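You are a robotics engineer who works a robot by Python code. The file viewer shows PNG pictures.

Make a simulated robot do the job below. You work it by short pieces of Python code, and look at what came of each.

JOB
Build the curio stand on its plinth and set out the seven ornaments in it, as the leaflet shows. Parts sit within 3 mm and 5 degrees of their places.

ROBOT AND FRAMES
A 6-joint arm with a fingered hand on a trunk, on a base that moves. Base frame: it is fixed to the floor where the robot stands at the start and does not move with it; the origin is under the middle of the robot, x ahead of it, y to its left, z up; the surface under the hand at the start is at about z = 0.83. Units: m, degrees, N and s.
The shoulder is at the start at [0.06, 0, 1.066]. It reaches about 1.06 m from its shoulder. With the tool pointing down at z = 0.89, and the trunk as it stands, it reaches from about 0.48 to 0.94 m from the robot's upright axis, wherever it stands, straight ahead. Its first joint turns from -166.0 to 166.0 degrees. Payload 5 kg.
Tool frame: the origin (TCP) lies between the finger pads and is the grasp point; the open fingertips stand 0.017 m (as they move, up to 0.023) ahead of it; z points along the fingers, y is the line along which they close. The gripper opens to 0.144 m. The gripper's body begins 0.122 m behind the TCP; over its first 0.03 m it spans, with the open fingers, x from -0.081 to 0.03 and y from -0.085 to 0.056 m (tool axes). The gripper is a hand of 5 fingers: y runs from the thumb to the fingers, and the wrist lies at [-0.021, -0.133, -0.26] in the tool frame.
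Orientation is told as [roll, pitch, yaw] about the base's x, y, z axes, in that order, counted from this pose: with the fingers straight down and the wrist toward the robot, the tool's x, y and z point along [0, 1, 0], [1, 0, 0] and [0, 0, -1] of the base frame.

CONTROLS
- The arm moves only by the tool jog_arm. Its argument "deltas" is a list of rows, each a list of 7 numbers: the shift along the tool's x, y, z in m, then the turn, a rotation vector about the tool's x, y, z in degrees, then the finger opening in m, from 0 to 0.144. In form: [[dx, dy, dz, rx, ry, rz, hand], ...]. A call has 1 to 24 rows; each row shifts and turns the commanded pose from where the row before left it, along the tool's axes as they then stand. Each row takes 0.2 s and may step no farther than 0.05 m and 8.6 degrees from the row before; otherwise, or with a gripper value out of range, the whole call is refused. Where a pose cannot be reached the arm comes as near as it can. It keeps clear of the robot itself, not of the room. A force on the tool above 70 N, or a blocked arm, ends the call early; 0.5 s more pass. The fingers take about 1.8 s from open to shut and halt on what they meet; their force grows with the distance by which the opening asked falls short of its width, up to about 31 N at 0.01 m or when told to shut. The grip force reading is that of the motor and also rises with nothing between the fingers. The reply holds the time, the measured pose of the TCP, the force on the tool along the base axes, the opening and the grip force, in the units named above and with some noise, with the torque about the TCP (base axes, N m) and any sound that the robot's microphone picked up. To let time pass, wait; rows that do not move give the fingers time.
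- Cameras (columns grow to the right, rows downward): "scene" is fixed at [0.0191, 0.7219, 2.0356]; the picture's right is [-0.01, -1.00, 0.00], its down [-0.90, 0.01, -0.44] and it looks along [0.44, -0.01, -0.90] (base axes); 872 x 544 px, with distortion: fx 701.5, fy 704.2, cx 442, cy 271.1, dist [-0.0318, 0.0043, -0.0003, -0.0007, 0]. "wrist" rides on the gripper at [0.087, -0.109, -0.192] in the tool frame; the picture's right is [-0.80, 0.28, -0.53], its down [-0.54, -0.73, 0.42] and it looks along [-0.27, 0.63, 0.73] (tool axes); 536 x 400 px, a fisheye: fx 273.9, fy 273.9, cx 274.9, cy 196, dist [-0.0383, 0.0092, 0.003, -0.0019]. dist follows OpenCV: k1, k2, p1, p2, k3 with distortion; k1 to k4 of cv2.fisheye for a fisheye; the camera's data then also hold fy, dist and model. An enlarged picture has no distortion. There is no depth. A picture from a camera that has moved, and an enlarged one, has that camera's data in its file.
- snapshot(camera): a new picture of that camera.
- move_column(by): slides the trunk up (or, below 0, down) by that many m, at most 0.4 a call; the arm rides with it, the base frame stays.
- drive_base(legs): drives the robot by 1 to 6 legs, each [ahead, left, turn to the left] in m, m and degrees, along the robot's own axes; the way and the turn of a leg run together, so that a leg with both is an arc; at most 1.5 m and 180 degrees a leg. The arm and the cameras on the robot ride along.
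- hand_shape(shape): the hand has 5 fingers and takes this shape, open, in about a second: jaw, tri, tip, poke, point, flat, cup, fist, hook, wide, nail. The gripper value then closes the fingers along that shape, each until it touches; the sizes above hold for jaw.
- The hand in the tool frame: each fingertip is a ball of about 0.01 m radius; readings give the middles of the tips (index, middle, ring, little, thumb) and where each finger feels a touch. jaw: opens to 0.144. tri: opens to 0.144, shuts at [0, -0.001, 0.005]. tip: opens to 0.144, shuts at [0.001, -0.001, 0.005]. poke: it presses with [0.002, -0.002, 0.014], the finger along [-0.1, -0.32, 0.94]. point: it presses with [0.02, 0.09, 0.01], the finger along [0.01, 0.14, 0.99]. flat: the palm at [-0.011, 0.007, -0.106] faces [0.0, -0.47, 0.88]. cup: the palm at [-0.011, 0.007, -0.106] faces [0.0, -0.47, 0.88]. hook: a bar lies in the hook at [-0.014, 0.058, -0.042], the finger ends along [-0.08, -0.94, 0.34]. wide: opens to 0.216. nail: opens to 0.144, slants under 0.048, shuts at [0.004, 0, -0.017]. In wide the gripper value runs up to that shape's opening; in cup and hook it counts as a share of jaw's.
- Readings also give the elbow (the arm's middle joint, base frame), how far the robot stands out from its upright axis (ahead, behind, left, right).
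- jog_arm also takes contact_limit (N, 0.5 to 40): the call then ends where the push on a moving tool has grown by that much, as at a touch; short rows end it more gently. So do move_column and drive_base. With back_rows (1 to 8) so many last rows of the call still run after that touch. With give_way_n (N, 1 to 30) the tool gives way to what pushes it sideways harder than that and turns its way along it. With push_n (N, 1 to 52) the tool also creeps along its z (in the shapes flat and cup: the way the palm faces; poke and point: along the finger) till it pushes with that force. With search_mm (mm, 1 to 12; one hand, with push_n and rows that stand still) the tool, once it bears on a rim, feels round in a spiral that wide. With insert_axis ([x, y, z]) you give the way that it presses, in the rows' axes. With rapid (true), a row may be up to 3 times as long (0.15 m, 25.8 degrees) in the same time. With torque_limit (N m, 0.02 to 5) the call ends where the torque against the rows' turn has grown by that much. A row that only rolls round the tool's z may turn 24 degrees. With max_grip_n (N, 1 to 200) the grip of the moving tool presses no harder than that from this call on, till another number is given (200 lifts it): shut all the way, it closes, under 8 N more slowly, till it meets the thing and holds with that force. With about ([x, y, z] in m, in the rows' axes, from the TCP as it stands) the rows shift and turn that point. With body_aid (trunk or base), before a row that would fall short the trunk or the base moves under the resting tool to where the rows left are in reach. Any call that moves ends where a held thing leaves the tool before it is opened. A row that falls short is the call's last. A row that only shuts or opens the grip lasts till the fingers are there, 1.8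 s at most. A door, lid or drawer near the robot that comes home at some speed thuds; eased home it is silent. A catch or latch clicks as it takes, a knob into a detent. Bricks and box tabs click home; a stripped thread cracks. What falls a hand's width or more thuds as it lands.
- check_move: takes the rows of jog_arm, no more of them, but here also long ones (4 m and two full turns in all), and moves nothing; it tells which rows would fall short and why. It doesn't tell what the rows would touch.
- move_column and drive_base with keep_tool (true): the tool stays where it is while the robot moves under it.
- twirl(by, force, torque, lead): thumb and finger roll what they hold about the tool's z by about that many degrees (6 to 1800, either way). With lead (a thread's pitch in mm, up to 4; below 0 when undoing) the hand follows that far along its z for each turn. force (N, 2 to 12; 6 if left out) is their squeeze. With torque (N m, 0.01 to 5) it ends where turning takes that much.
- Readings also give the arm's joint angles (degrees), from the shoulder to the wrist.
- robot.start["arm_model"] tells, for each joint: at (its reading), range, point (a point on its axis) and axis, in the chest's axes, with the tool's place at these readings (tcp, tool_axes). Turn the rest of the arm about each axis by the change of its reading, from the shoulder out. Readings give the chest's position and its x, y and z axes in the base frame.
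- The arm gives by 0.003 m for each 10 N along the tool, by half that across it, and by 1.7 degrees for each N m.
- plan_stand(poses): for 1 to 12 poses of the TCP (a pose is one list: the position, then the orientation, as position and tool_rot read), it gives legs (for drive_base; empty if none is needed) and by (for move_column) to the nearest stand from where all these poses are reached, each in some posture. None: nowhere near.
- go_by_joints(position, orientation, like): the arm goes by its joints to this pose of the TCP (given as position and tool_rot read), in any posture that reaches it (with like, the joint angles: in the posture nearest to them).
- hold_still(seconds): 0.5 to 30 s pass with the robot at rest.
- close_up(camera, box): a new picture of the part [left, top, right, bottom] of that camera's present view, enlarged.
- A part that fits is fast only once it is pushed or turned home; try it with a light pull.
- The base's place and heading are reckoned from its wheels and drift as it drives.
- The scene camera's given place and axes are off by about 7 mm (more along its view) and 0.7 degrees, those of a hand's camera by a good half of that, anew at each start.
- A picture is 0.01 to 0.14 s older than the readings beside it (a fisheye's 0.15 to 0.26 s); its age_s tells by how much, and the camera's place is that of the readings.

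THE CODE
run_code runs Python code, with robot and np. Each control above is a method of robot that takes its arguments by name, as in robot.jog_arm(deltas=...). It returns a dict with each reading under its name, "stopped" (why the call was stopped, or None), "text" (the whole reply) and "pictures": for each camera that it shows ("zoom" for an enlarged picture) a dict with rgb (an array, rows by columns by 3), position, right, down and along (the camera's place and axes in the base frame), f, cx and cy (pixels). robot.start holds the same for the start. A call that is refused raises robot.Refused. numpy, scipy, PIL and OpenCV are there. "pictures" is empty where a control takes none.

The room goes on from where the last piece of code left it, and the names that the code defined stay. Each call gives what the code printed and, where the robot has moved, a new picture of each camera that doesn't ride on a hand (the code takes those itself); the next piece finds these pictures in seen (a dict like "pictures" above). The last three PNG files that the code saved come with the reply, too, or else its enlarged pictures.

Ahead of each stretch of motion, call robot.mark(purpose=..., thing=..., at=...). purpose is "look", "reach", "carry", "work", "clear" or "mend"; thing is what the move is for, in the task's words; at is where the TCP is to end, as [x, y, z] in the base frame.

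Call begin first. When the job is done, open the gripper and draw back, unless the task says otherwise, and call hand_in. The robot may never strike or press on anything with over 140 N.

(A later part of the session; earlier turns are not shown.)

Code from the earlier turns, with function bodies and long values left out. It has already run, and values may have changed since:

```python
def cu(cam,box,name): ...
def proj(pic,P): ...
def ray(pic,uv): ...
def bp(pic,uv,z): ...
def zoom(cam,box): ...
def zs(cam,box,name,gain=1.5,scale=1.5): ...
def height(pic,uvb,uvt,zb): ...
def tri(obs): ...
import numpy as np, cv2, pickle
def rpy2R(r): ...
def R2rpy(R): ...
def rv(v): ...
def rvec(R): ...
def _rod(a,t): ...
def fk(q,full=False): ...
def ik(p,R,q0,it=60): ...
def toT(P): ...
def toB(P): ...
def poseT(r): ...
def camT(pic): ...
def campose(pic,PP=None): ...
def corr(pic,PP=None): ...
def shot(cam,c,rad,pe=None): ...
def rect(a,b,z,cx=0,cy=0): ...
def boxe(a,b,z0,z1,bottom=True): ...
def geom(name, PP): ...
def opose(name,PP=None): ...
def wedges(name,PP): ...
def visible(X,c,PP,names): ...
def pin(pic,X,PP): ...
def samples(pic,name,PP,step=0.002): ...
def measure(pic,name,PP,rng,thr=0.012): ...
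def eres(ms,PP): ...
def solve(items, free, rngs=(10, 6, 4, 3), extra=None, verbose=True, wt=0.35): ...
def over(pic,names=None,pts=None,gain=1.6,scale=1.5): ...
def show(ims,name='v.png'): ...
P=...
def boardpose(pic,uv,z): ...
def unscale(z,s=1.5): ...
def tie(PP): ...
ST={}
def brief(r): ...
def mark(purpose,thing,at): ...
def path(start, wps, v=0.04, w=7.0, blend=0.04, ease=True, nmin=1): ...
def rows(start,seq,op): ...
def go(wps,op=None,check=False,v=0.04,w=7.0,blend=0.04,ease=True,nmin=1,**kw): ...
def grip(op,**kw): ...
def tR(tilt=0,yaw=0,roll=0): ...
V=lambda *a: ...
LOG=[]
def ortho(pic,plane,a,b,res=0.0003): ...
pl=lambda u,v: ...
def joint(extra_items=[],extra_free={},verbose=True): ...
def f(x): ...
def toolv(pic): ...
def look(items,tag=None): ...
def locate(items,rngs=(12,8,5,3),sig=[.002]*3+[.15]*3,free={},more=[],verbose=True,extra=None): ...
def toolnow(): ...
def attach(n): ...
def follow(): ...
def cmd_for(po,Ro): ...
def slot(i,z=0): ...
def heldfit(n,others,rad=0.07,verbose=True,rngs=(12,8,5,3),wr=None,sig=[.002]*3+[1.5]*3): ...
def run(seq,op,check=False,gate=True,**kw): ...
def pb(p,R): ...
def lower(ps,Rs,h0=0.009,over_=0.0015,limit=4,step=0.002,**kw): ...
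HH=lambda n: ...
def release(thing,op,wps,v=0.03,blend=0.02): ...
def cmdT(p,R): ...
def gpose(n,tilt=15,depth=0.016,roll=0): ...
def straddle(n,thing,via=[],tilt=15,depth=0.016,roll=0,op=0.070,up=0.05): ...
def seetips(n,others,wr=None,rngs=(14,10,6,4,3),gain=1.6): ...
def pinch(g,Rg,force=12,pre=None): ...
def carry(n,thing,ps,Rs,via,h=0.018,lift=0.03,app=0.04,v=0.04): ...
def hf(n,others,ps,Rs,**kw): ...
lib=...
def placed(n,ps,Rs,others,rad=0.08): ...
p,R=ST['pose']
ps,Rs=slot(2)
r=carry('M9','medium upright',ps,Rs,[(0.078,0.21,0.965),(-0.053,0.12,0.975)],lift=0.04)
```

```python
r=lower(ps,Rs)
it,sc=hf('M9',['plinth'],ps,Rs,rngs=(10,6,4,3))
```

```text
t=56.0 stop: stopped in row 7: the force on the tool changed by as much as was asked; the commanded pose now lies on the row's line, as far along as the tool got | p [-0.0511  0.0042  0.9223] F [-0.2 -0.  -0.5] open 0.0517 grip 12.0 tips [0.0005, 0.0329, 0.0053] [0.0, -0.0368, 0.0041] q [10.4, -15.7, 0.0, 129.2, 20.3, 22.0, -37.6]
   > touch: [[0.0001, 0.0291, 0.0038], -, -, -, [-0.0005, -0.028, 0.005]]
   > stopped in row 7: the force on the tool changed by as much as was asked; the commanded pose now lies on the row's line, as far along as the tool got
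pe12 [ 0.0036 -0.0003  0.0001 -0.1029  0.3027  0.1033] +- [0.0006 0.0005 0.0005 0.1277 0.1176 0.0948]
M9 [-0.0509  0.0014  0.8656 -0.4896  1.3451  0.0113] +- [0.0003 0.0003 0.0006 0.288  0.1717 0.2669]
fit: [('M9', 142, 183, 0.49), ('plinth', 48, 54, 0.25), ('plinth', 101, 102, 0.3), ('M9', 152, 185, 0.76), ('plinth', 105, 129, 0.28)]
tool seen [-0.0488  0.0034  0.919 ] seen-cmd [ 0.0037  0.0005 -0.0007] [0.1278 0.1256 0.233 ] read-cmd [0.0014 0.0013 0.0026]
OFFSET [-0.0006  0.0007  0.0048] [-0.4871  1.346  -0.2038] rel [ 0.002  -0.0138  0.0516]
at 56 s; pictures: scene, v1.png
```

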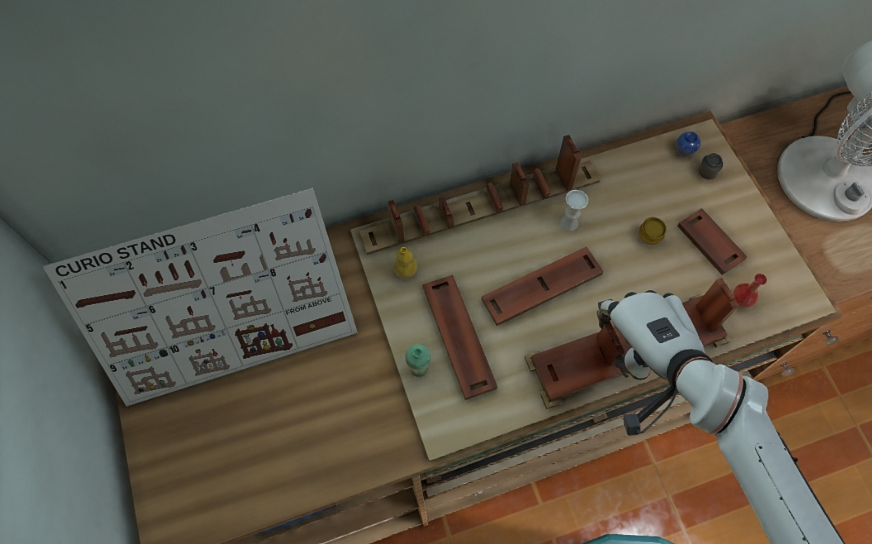

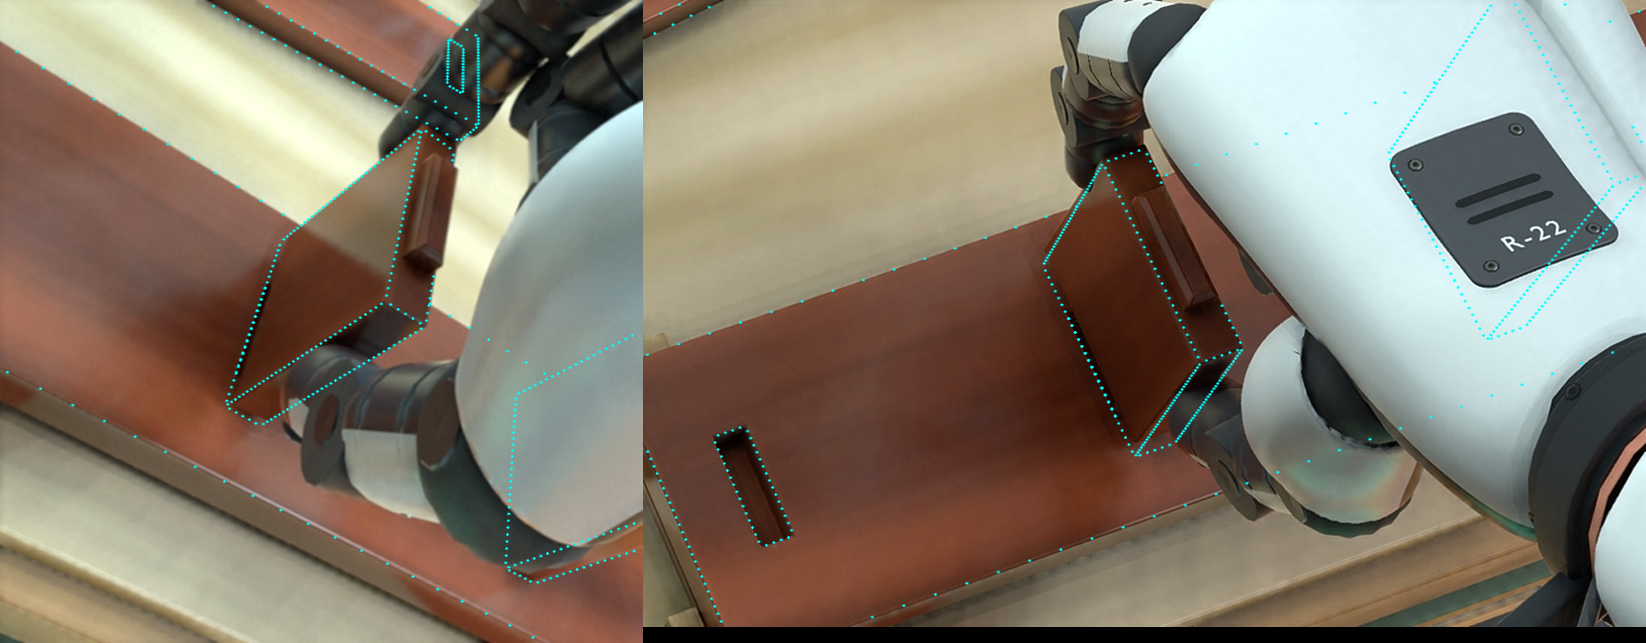

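```python
p,R=ST['pose']
seq=[(p+V(0.0003,-0.0009,0),R)]+[(p+V(0.0003,-0.0009,-d),R) for d in (0.0016,0.0032,0.0048,0.0064)]
r=run(seq,0.0,contact_limit=6)
it,sc=hf('M9',['plinth'],ps,Rs,rngs=(10,6,4,3))
```

```text
t=57.4 stop: None | p [-0.0515  0.0029  0.9158] F [ 0.7 -1.   2.4] open 0.0509 grip 11.7 tips [0.0005, 0.0329, 0.0053] [0.0, -0.0359, 0.0031] q [10.5, -15.6, 0.0, 130.0, 22.1, 21.0, -39.0]
   > touch: [[-0.0002, 0.0295, 0.0053], -, -, -, [0.0, -0.027, 0.0038]]
pe13 [ 0.0039 -0.0012  0.0002 -0.086   0.1995  0.1729] +- [0.0006 0.0005 0.0005 0.1307 0.121  0.0928]
M9 [-0.0495  0.0018  0.8618 -0.3445  1.0986 -0.1768] +- [0.0003 0.0004 0.0008 0.3107 0.1873 0.3105]
fit: [('M9', 118, 183, 1.0), ('plinth', 48, 55, 0.27), ('plinth', 98, 100, 0.41), ('M9', 146, 185, 0.95), ('plinth', 106, 129, 0.28)]
tool seen [-0.0486  0.0022  0.9143] seen-cmd [0.0036 0.0001 0.0011] [0.1817 0.1196 0.2581] read-cmd [0.0007 0.0009 0.0025]
OFFSET [0.0007 0.0011 0.001 ] [-0.3424  1.0992 -0.3919] rel [ 0.0009 -0.0121  0.0512]
at 57 s; pictures: scene, v1.png
```

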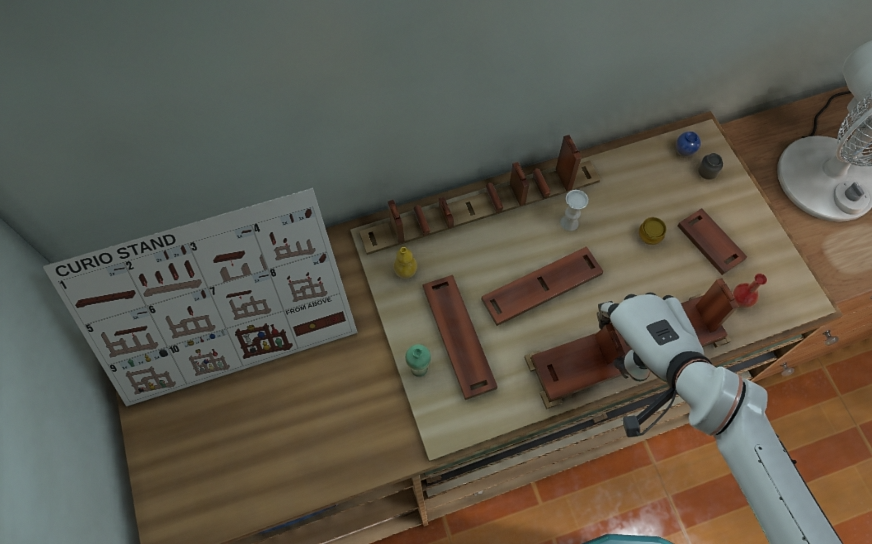

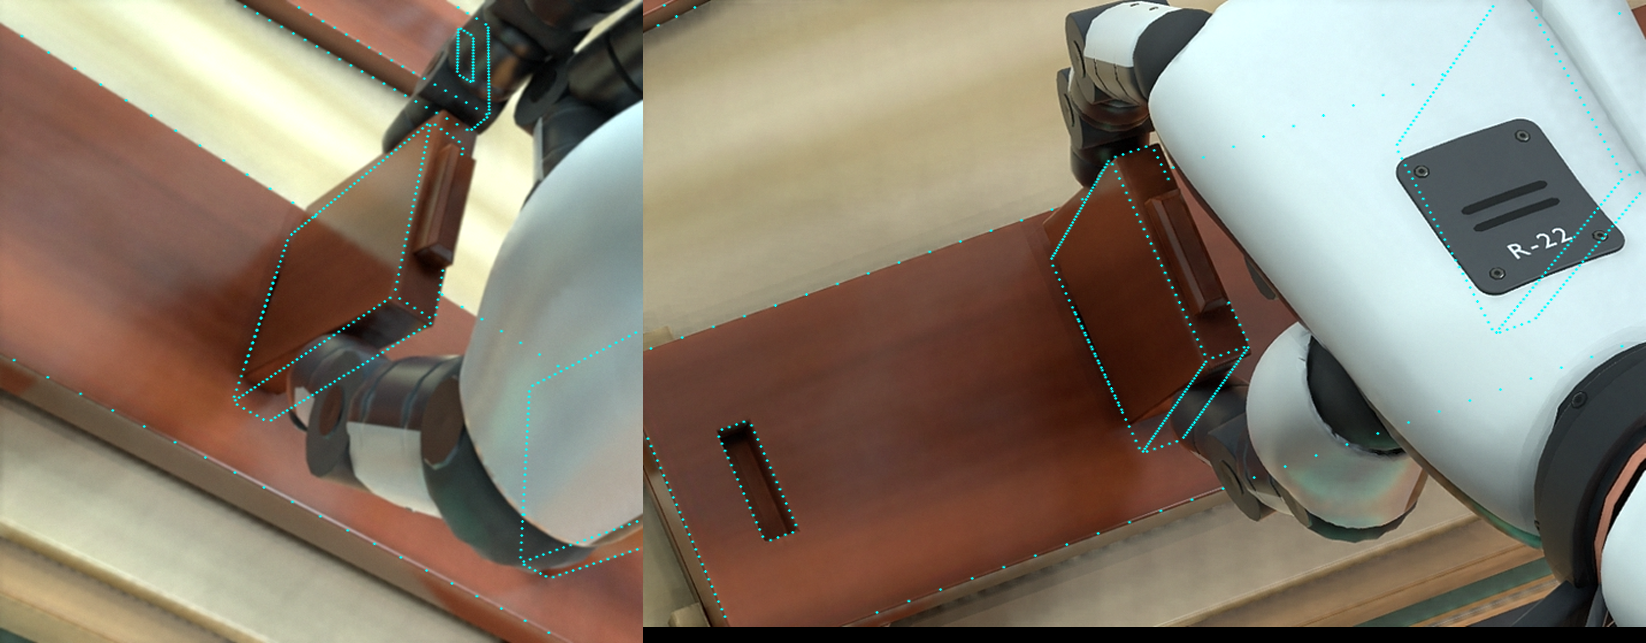

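```python
za=shot('wrist',ps+V(0,0,0.035),0.05,it[0][0]['pe']); zb=shot('scene',ps+V(0,0,0.035),0.05)
show([over(za,[],gain=2.2,scale=1.5),over(zb,[],gain=2.2,scale=1.3)],'v1.png')
P['M9']=np.r_[ps+V(-0.002,0.004,0.005),3,5,0]
solve([(za,['M9']),(zb,['M9'])]+it+sc,{'M9':(None,[.003]*3+[4]*3)},rngs=(20,14,10,6,4,3))
po,Ro=opose('M9'); print('OFFSET',(po-ps)@Rs,rvec(Rs.T@Ro))
show([over(za,gain=2.2,scale=1.5),over(zb,gain=2.2,scale=1.3)],'v2.png')
```

```text
M9 [-0.0501  0.0091  0.8668  7.6421  0.5376  0.7242] +- [0.0001 0.0001 0.0002 0.1179 0.0852 0.139 ]
fit: [('M9', 136, 184, 0.62), ('M9', 176, 187, 0.67), ('M9', 139, 184, 0.34), ('plinth', 49, 56, 0.29), ('plinth', 98, 100, 0.41), ('M9', 174, 187, 0.46), ('plinth', 106, 129, 0.28)]
OFFSET [0.0002 0.0084 0.006 ] [7.6431 0.5232 0.5094]
at 57 s; pictures: v1.png, v2.png
```

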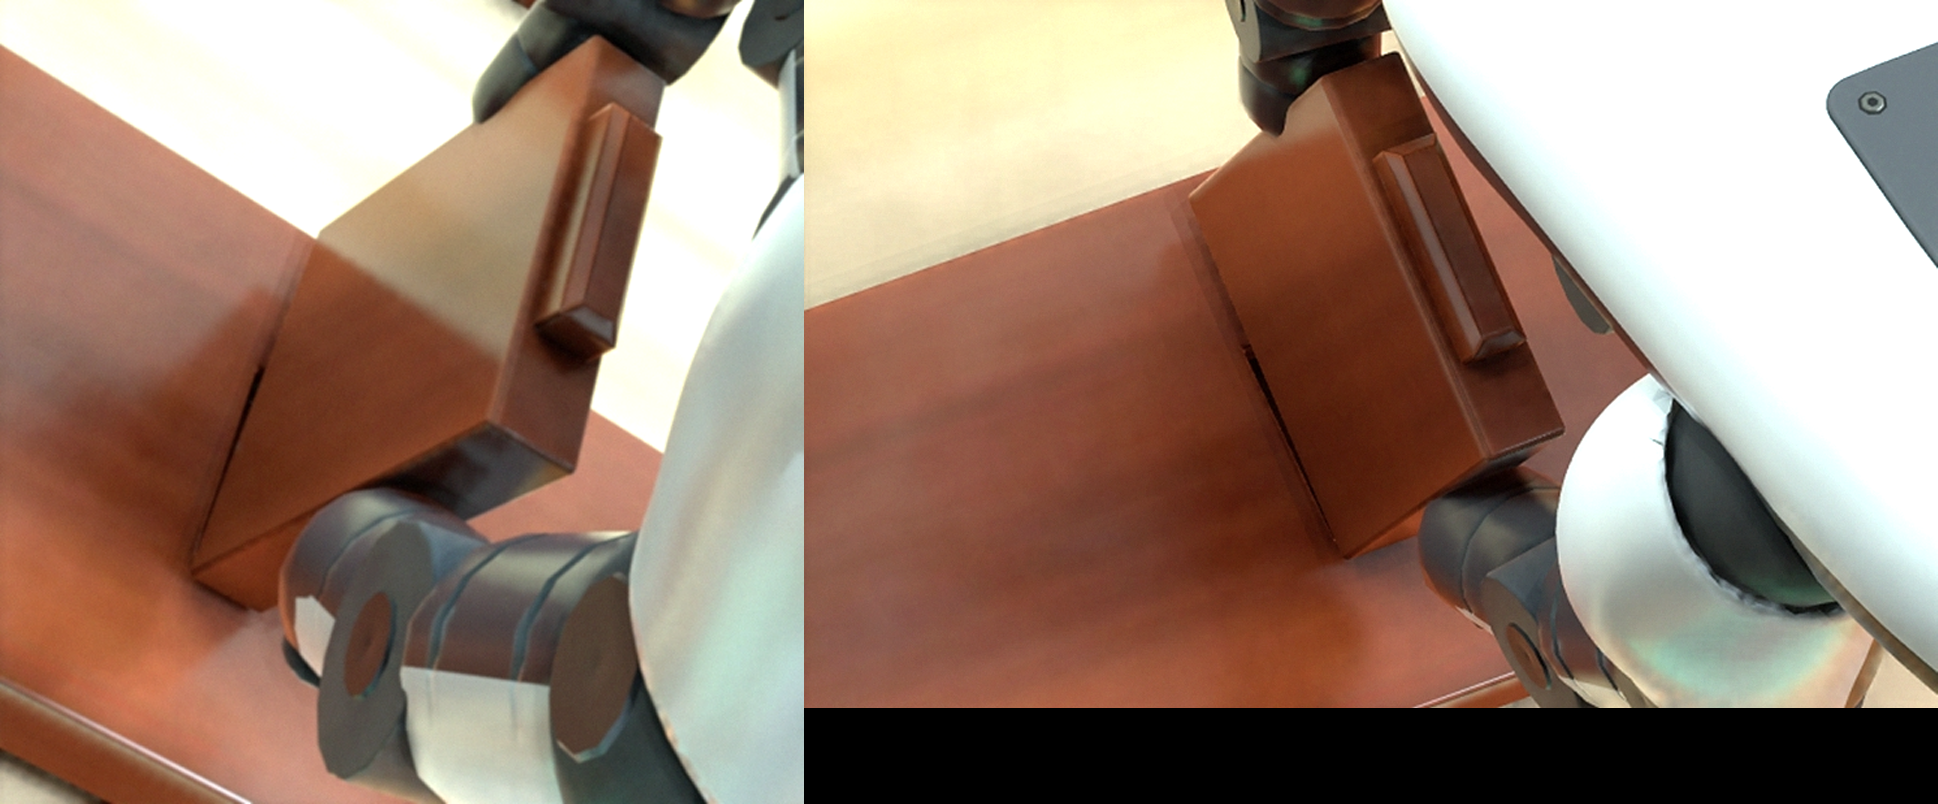

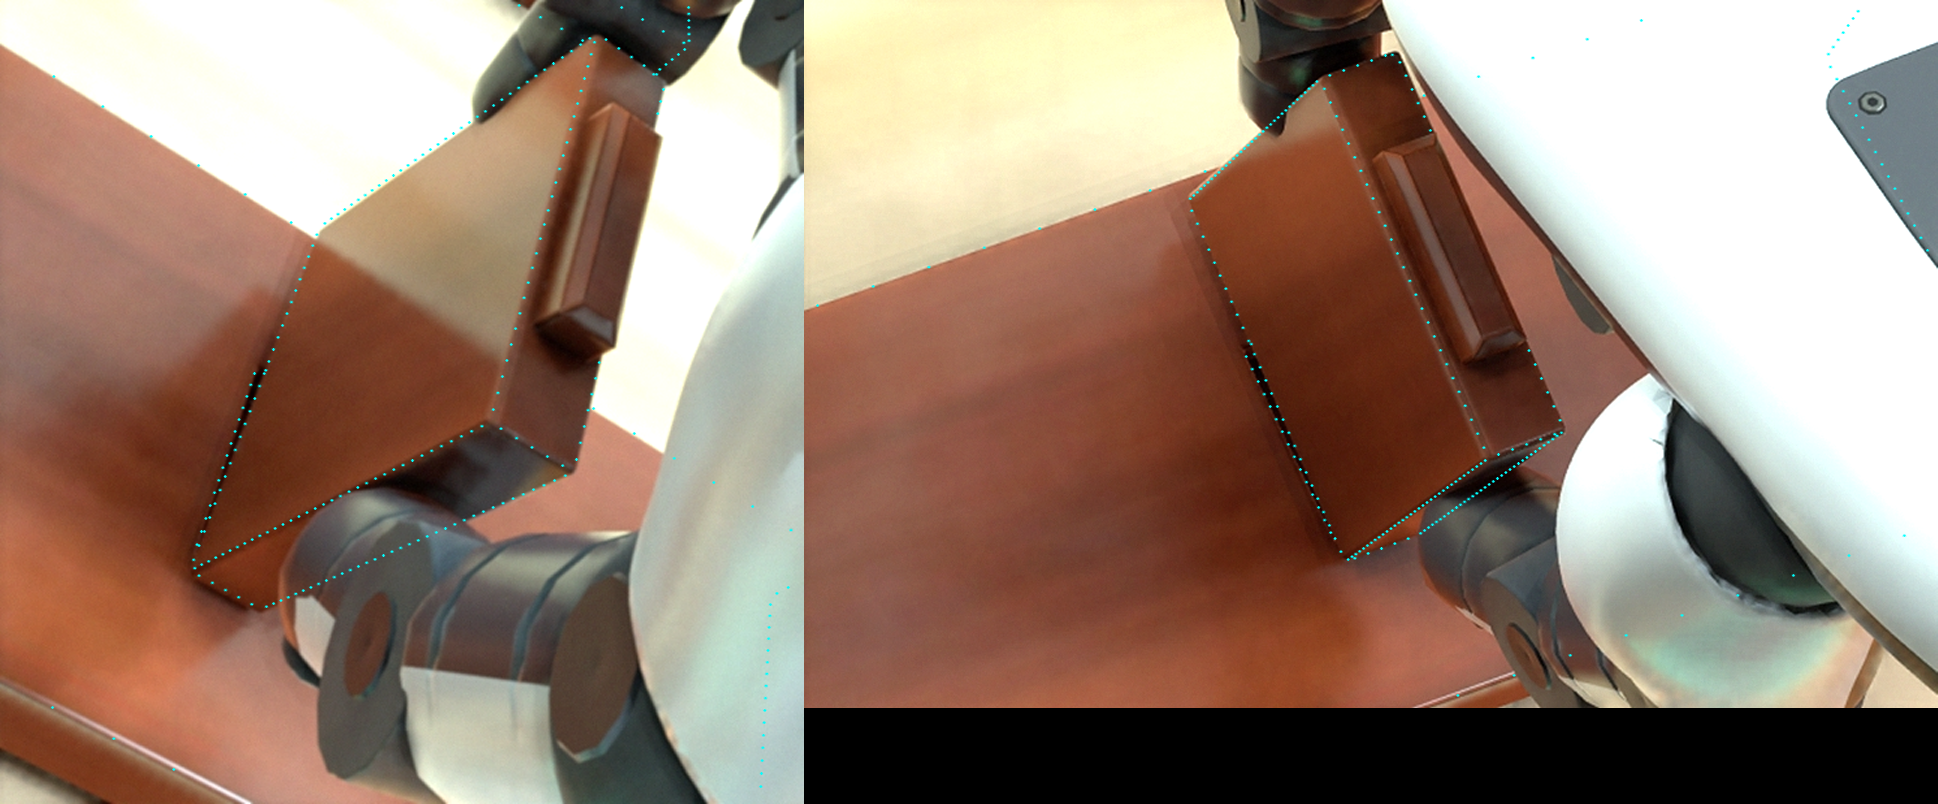

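```python
attach('M9')
ph,Rh=cmd_for(ps+V(0,0,0.012),Rs); mark('mend','medium upright',ph+ST['off']-V(0,0,0.012))
p,R=ST['pose']
seq=path((p,R),[(p+V(0,0,0.007),R),(ph,Rh)],v=0.005,w=2.5,ease=False,blend=0.002)
r=run(seq,0.0,max_grip_n=22)
lib=r'''
def heldfit(n,others,rad=0.06,verbose=True,rngs=(12,8,5,3),wr=None,sig=[.002]*3+[2.0]*3,sc_on=True):
    follow(); po,Ro=opose(n); H=geom(n,P)[1][0][1][2]; c=po+Ro@V(0,0,H/2); rad=max(0.045,H/2+0.015)
    sc=[(shot('scene',c,max(rad,0.065)),[n]+others)]
    items=wr or [(c-V(0,0,0.005),rad,[n]+others),(po+V(-0.09,0,-0.02),0.07,others)]
    it=locate(items,rngs=rngs,free={n:(None,sig)},more=sc if sc_on else [],verbose=verbose)
    attach(n); return it,sc
'''
open('lib4.py','a').write(lib); exec(lib)
it,sc=hf('M9',['plinth'],ps,Rs,rngs=(20,14,10,6,4,3))
# tenon size from the top tenon
po,Ro=opose('M9')
def ten(a,b,z): return np.array([po+Ro@V(sx*a/2,sy*b/2,HH('M9')+z) for sx in(-1,1) for sy in(-1,1)])
za=shot('wrist',po+V(0,0,0.072),0.025,it[0][0]['pe']); zb=shot('scene',po+V(0,0,0.072),0.035)
pts=np.r_[ten(.008,.030,0),ten(.008,.030,.004),ten(.004,.026,.006)]
show([over(za,['M9'],pts,gain=2.2,scale=1.5),over(zb,['M9'],pts,gain=2.2,scale=1.3)],'v2.png')
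```

```text
t=58.9 stop: None | p [-0.0511  0.0013  0.9223] F [ 0.2 -0.1 -1.7] open 0.0475 grip 22.0 tips [0.0003, 0.0329, 0.006] [0.0, -0.0359, 0.0031] q [9.1, -12.4, 0.0, 122.9, 4.1, 32.3, -26.6]
   > touch: [[0.0, 0.0297, 0.0054], -, -, -, [-0.0005, -0.0259, 0.004]]
pe14 [ 0.0038  0.0017  0.0006 -0.2509  0.0859 -0.0222] +- [0.0005 0.0005 0.0004 0.1183 0.1073 0.0997]
M9 [-0.0494  0.0012  0.8721  0.176  -0.6428  0.0891] +- [0.0002 0.0002 0.0006 0.194  0.1293 0.1687]
fit: [('M9', 140, 184, 0.47), ('plinth', 32, 36, 0.81), ('plinth', 113, 113, 0.43), ('M9', 145, 185, 0.31), ('plinth', 63, 82, 0.44)]
tool seen [-0.0487  0.0013  0.9194] seen-cmd [ 0.0042  0.0013 -0.0005] [0.2052 0.1747 0.2448] read-cmd [0.0017 0.0013 0.0025]
OFFSET [0.0009 0.0005 0.0112] [ 0.1748 -0.6432 -0.1261] rel [ 0.001  -0.0045  0.0471]
at 59 s; pictures: scene, v1.png, v2.png
```

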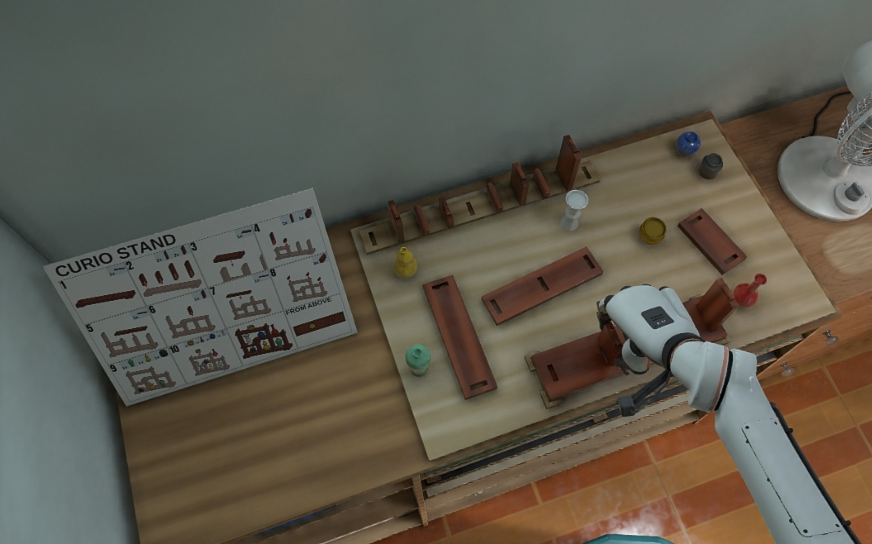

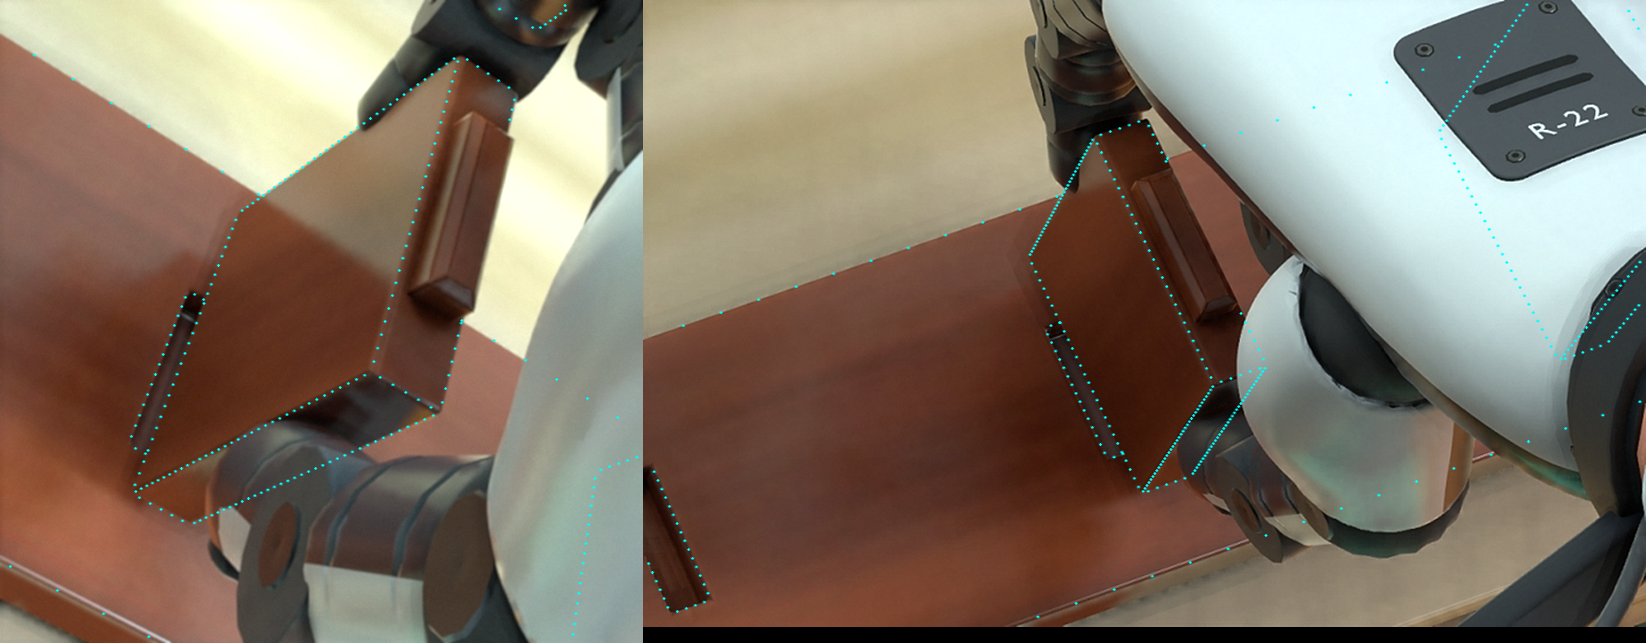

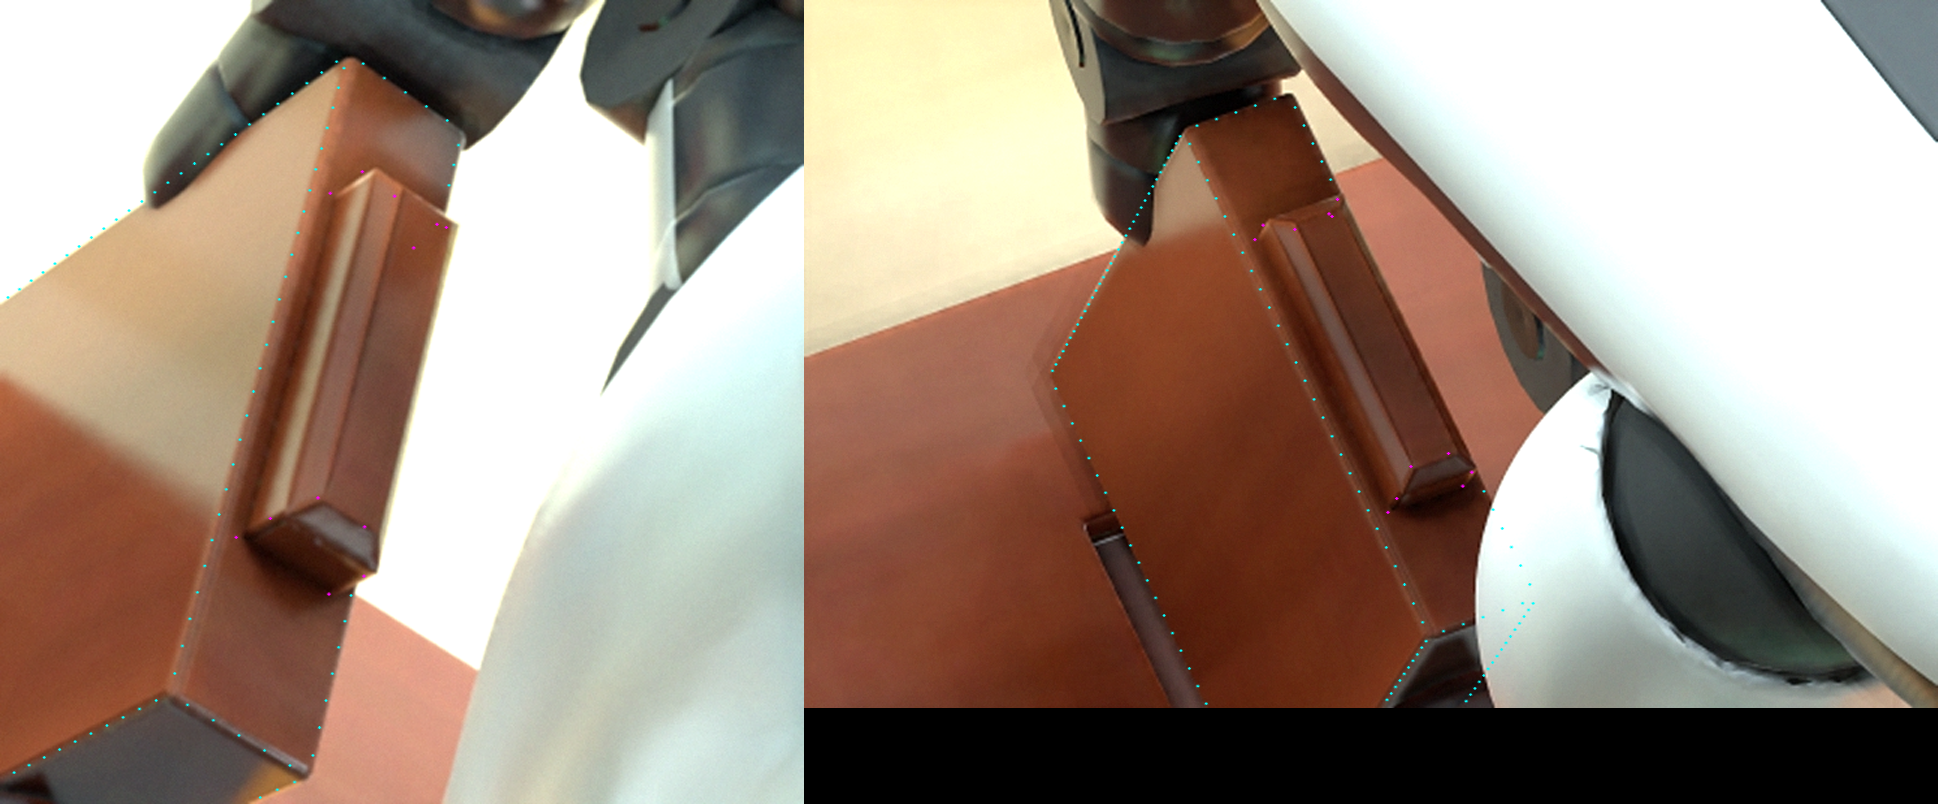

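```python
lib=r'''
def lower(ps,Rs,h0=0.009,over_=0.002,limit=4,step=0.002,**kw):
    p1,R1=cmd_for(ps+V(0,0,h0),Rs); p2,_=cmd_for(ps-V(0,0,over_),Rs)
    seq=path(ST['pose'],[(p1,R1)],v=0.005,w=1.5,ease=False,nmin=2)+path((p1,R1),[(p2,R1)],v=step,ease=False)
    r=run(seq,ST['op'],contact_limit=limit,**kw); return r
'''
open('lib4.py','a').write(lib); exec(lib)
mark('carry','medium upright',toolnow()[0]-V(0,0,0.011))
r=lower(ps,Rs,h0=0.0085)
it,sc=hf('M9',['plinth'],ps,Rs,rngs=(20,14,10,6,4,3))
```

```text
t=61.3 stop: stopped in row 8: the force on the tool changed by as much as was asked; the commanded pose now lies on the row's line, as far along as the tool got | p [-0.0523  0.003   0.9121] F [-0.8 -0.8  0.6] open 0.0471 grip 21.7 tips [0.0003, 0.0329, 0.006] [0.0006, -0.034, 0.0024] q [9.4, -11.6, 0.0, 123.6, 6.2, 31.3, -27.9]
   > touch: [[0.0006, 0.0296, 0.0055], -, -, -, [0.0001, -0.0259, 0.0041]]
   > stopped in row 8: the force on the tool changed by as much as was asked; the commanded pose now lies on the row's line, as far along as the tool got
pe15 [ 0.0037  0.0004 -0.0003 -0.0933  0.1228  0.0888] +- [0.0006 0.0005 0.0004 0.1217 0.1136 0.1007]
M9 [-0.0507  0.0007  0.8615 -0.0789 -0.0064  0.3581] +- [0.0002 0.0002 0.0006 0.1984 0.1316 0.1694]
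fit: [('M9', 142, 184, 0.51), ('plinth', 14, 17, 0.28), ('plinth', 103, 104, 0.36), ('M9', 146, 185, 0.42), ('plinth', 51, 69, 0.25)]
tool seen [-0.0495  0.0009  0.9087] seen-cmd [ 0.0043 -0.0009 -0.0009] [0.1357 0.1562 0.2344] read-cmd [0.0014 0.0012 0.0026]
OFFSET [-0.0005  0.      0.0007] [-0.0789 -0.0063  0.143 ] rel [ 0.0011 -0.0042  0.047 ]
at 61 s; pictures: scene, v1.png
```

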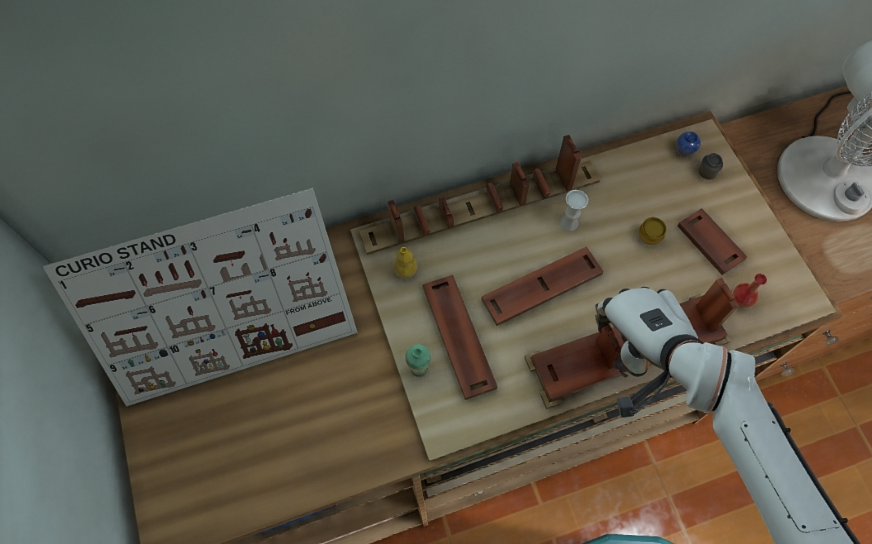

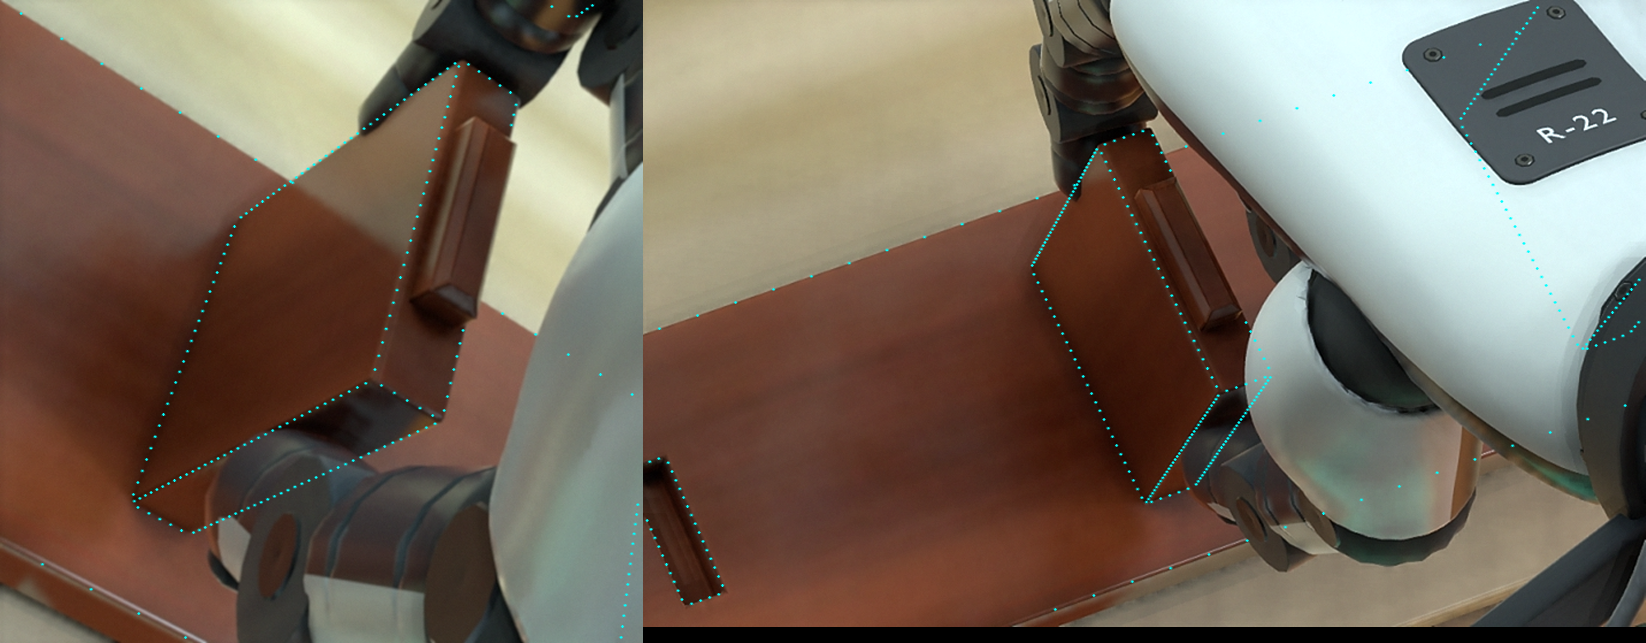

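```python
p,R=ST['pose']
r=release('medium upright',0.068,[(p+V(0,0,0.072),R)])
placed('M9',ps,Rs,['plinth'])
ST['off']=V(0.0035,0.002,0.0008)
r=straddle('M6','medium upright',via=[(p+V(-0.008,0.09,0.08),tR(10))],depth=0.016,tilt=12,op=0.068); print(toT(r['chest position'])[1]+r['stands out'][0])
it=seetips('M6',[],wr=[(P['M6'][:3]+V(0,0,0.04),0.06,['M6']),(P['S3'][:3]+V(0.0,0,0.01),0.05,['S3'])])
```

```text
t=64.4 stop: None | p [-0.0505  0.001   0.981 ] F [0.  0.4 0.2] open 0.067 grip 0.1 tips [-0.0004, 0.0436, 0.0055] [-0.0004, -0.0453, 0.0044] q [9.7, -14.2, 0.0, 116.0, -0.2, 43.0, -27.4]
PLACED M9 [0.0003 0.0001 0.0001] [-0.3219  0.1743  0.3365]
t=67.8 stop: None | p [-0.0683  0.3647  0.9007] F [-0.4 -0.3  0.3] open 0.067 grip 0.1 tips [-0.0004, 0.0436, 0.0055] [-0.0004, -0.0453, 0.0044] q [3.7, 45.3, 0.0, 52.2, -4.2, 38.9, -17.8]
0.43188302760336605
pe16 [ 0.0024  0.0026  0.0016 -0.2979  0.083   0.0675] +- [0.0005 0.0005 0.0004 0.1308 0.1115 0.0933]
fit: [('M6', 105, 184, 0.67), ('S3', 92, 118, 0.9)]
tool seen [-0.0648  0.3652  0.8986] seen-cmd [ 0.0057  0.0003 -0.0004] [0.1255 0.1596 0.1556] read-cmd [ 0.0023 -0.0001  0.0016]
tips [[ 0.0027  0.0416  0.0565]
 [ 0.0026 -0.0456  0.0391]]
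at 68 s; pictures: scene, v1.png
```

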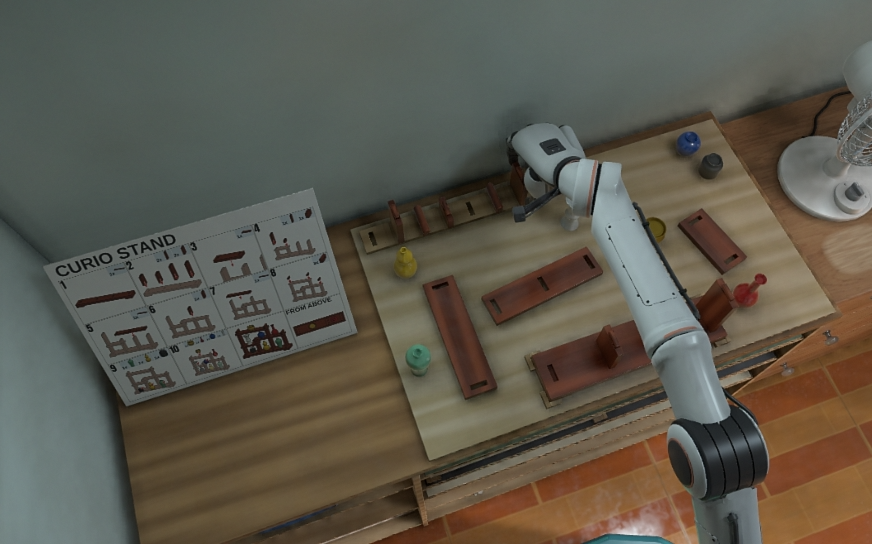

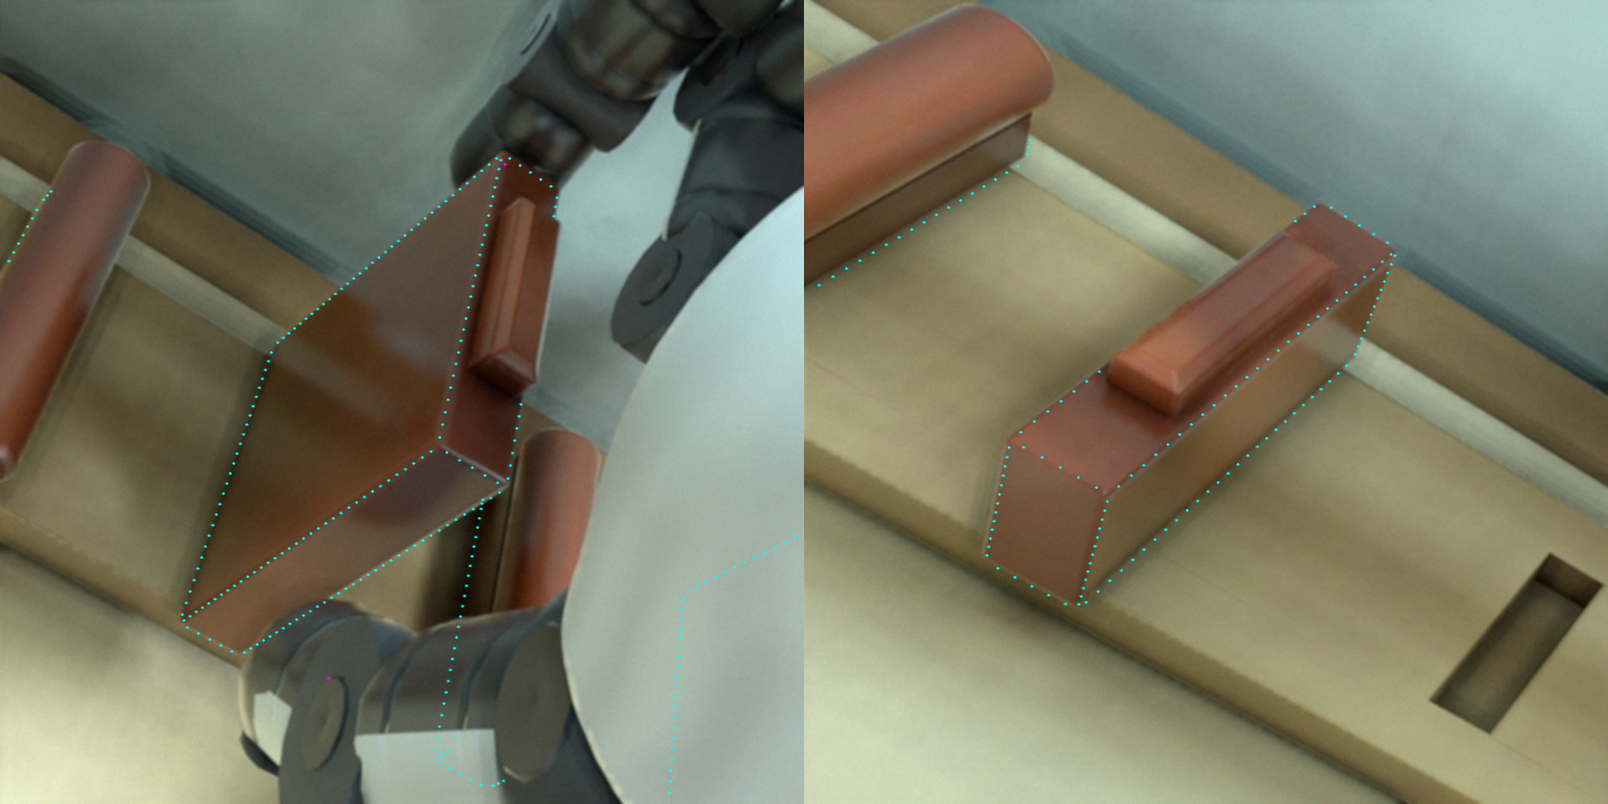

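```python
lib=r'''
def carry(n,thing,ps,Rs,via,h=0.014,lift=0.03,app=0.04,v=0.04,force=20,droop=1.7,off=None):
    attach(n); t,Q=ST['rel']; D=rv([-droop,0,0]); ST['rel']=(D@t,D@Q)
    if off is not None: ST['off']=V(*off)
    ph,Rh=cmd_for(ps+V(0,0,h),Rs); mark('carry',thing,ph+ST['off']-V(0,0,h))
    p,R=ST['pose']
    s1=path((p,R),[(p+V(0,0,0.012),R)],v=0.006,ease=False)
    wps=[(p+V(0,0,lift),R)]+[(V(*x),Rh) if len(x)==3 else x for x in via]+[(ph+V(0,0,app),Rh),(ph,Rh)]
    return run(s1+path(s1[-1],wps,v=v,blend=0.025),0.0,max_grip_n=force)
'''
open('lib4.py','a').write(lib); exec(lib)
r=pinch(*gpose('M6',tilt=12,depth=0.016),force=14)
assert 0.046<r['opening']<0.058
ps,Rs=slot(1)
r=carry('M6','medium upright',ps,Rs,[(-0.14,0.12,0.97)],lift=0.04,off=(0.0035,0,-0.0005),h=0.016)
it,sc=hf('M6',['plinth'],ps,Rs,rngs=(20,14,10,6,4,3))
```

```text
correction [-0.0022  0.0017  0.0012]
t=69.3 stop: None | p [-0.0691  0.3675  0.9028] F [-0.6  0.2 -0.1] open 0.0514 grip 13.8 tips [0.0002, 0.0353, 0.0045] [-0.0002, -0.0372, 0.0044] q [3.5, 45.7, 0.0, 51.3, -4.8, 39.6, -17.5]
   > touch: [[-0.0005, 0.0288, 0.0036], -, -, -, [0.0002, -0.0283, 0.0063]]
t=73.8 stop: None | p [-0.1534 -0.      0.9343] F [ 0.7  0.7 -0.5] open 0.0508 grip 19.7 tips [0.0002, 0.0353, 0.0045] [-0.0003, -0.0356, 0.0038] q [-7.1, -16.4, 0.0, 126.7, -20.2, 27.0, 9.9]
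   > touch: [[0.0003, 0.0284, 0.0035], -, -, -, [0.0004, -0.0278, 0.0067]]
pe17 [ 0.0029  0.0025 -0.0029 -0.0333  0.0715 -0.0869] +- [0.0007 0.0007 0.0011 0.1324 0.1119 0.1212]
M6 [-0.1503 -0.0017  0.8767 -0.4393 -0.4166 -0.3107] +- [0.0003 0.0003 0.0009 0.2772 0.1227 0.1925]
fit: [('M6', 121, 184, 0.75), ('plinth', 59, 66, 0.52), ('plinth', 46, 49, 0.41), ('M6', 122, 186, 0.37), ('plinth', 67, 89, 1.18)]
tool seen [-0.1495 -0.0005  0.9291] seen-cmd [ 0.0047 -0.0003 -0.0023] [0.0514 0.0702 0.1084] read-cmd [0.0008 0.0002 0.0029]
OFFSET [ 0.0004 -0.002   0.0158] [-0.44   -0.4158 -0.5258] rel [ 0.0009 -0.0105  0.0514]
at 74 s; pictures: scene, v1.png
```

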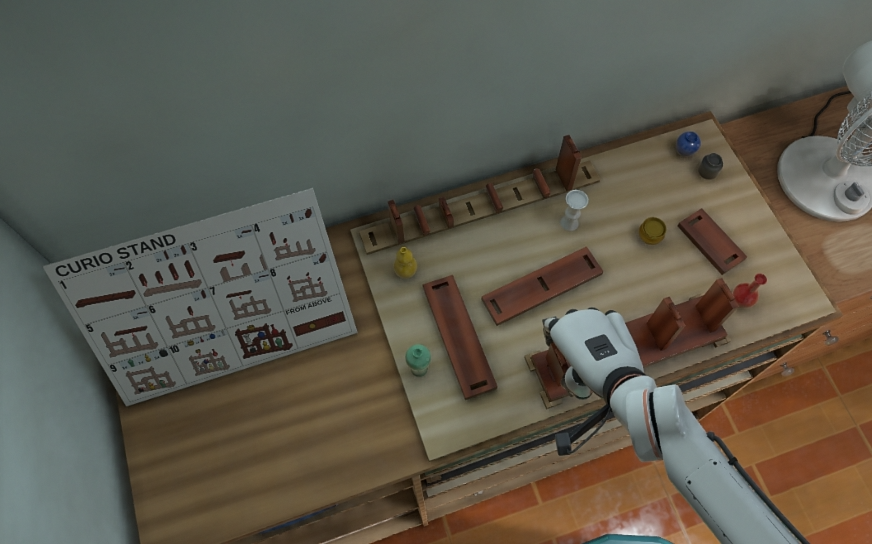

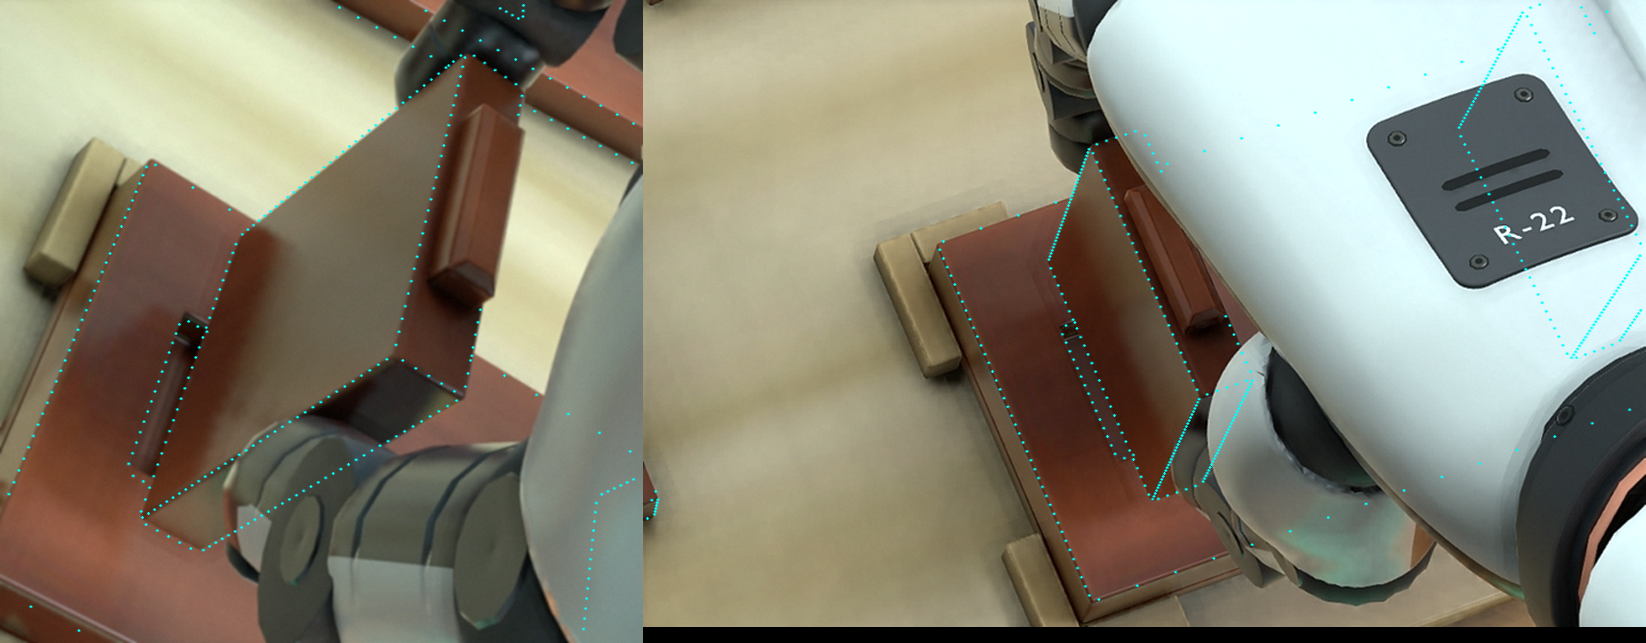

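```python
old=P['plinth'].copy()
t2=[(shot('scene',c,0.065),['plinth']) for c in ([-0.15,0,0.86],[0.12,0,0.86])]
solve(t2+[(sc[0][0],['plinth'])],{'plinth':(None,[.001,.001,0,0,0,.3])},rngs=(5,3)); print(P['plinth']-old)
za=shot('scene',ps,0.03); zb=shot('wrist',ps,0.03,it[0][0]['pe'])
show([over(za,gain=2.5,scale=1.3),over(zb,gain=2.5,scale=1.3)],'v2.png')
```

```text
plinth [-0.0003  0.0009  0.8608  0.      0.      0.224 ] +- [0.0001 0.0001 0.     0.     0.     0.046 ]
fit: [('plinth', 67, 84, 0.16), ('plinth', 43, 43, 0.3), ('plinth', 67, 90, 0.2)]
[-0.0004 -0.0001  0.      0.      0.      0.0089]
at 74 s; pictures: v2.png
```

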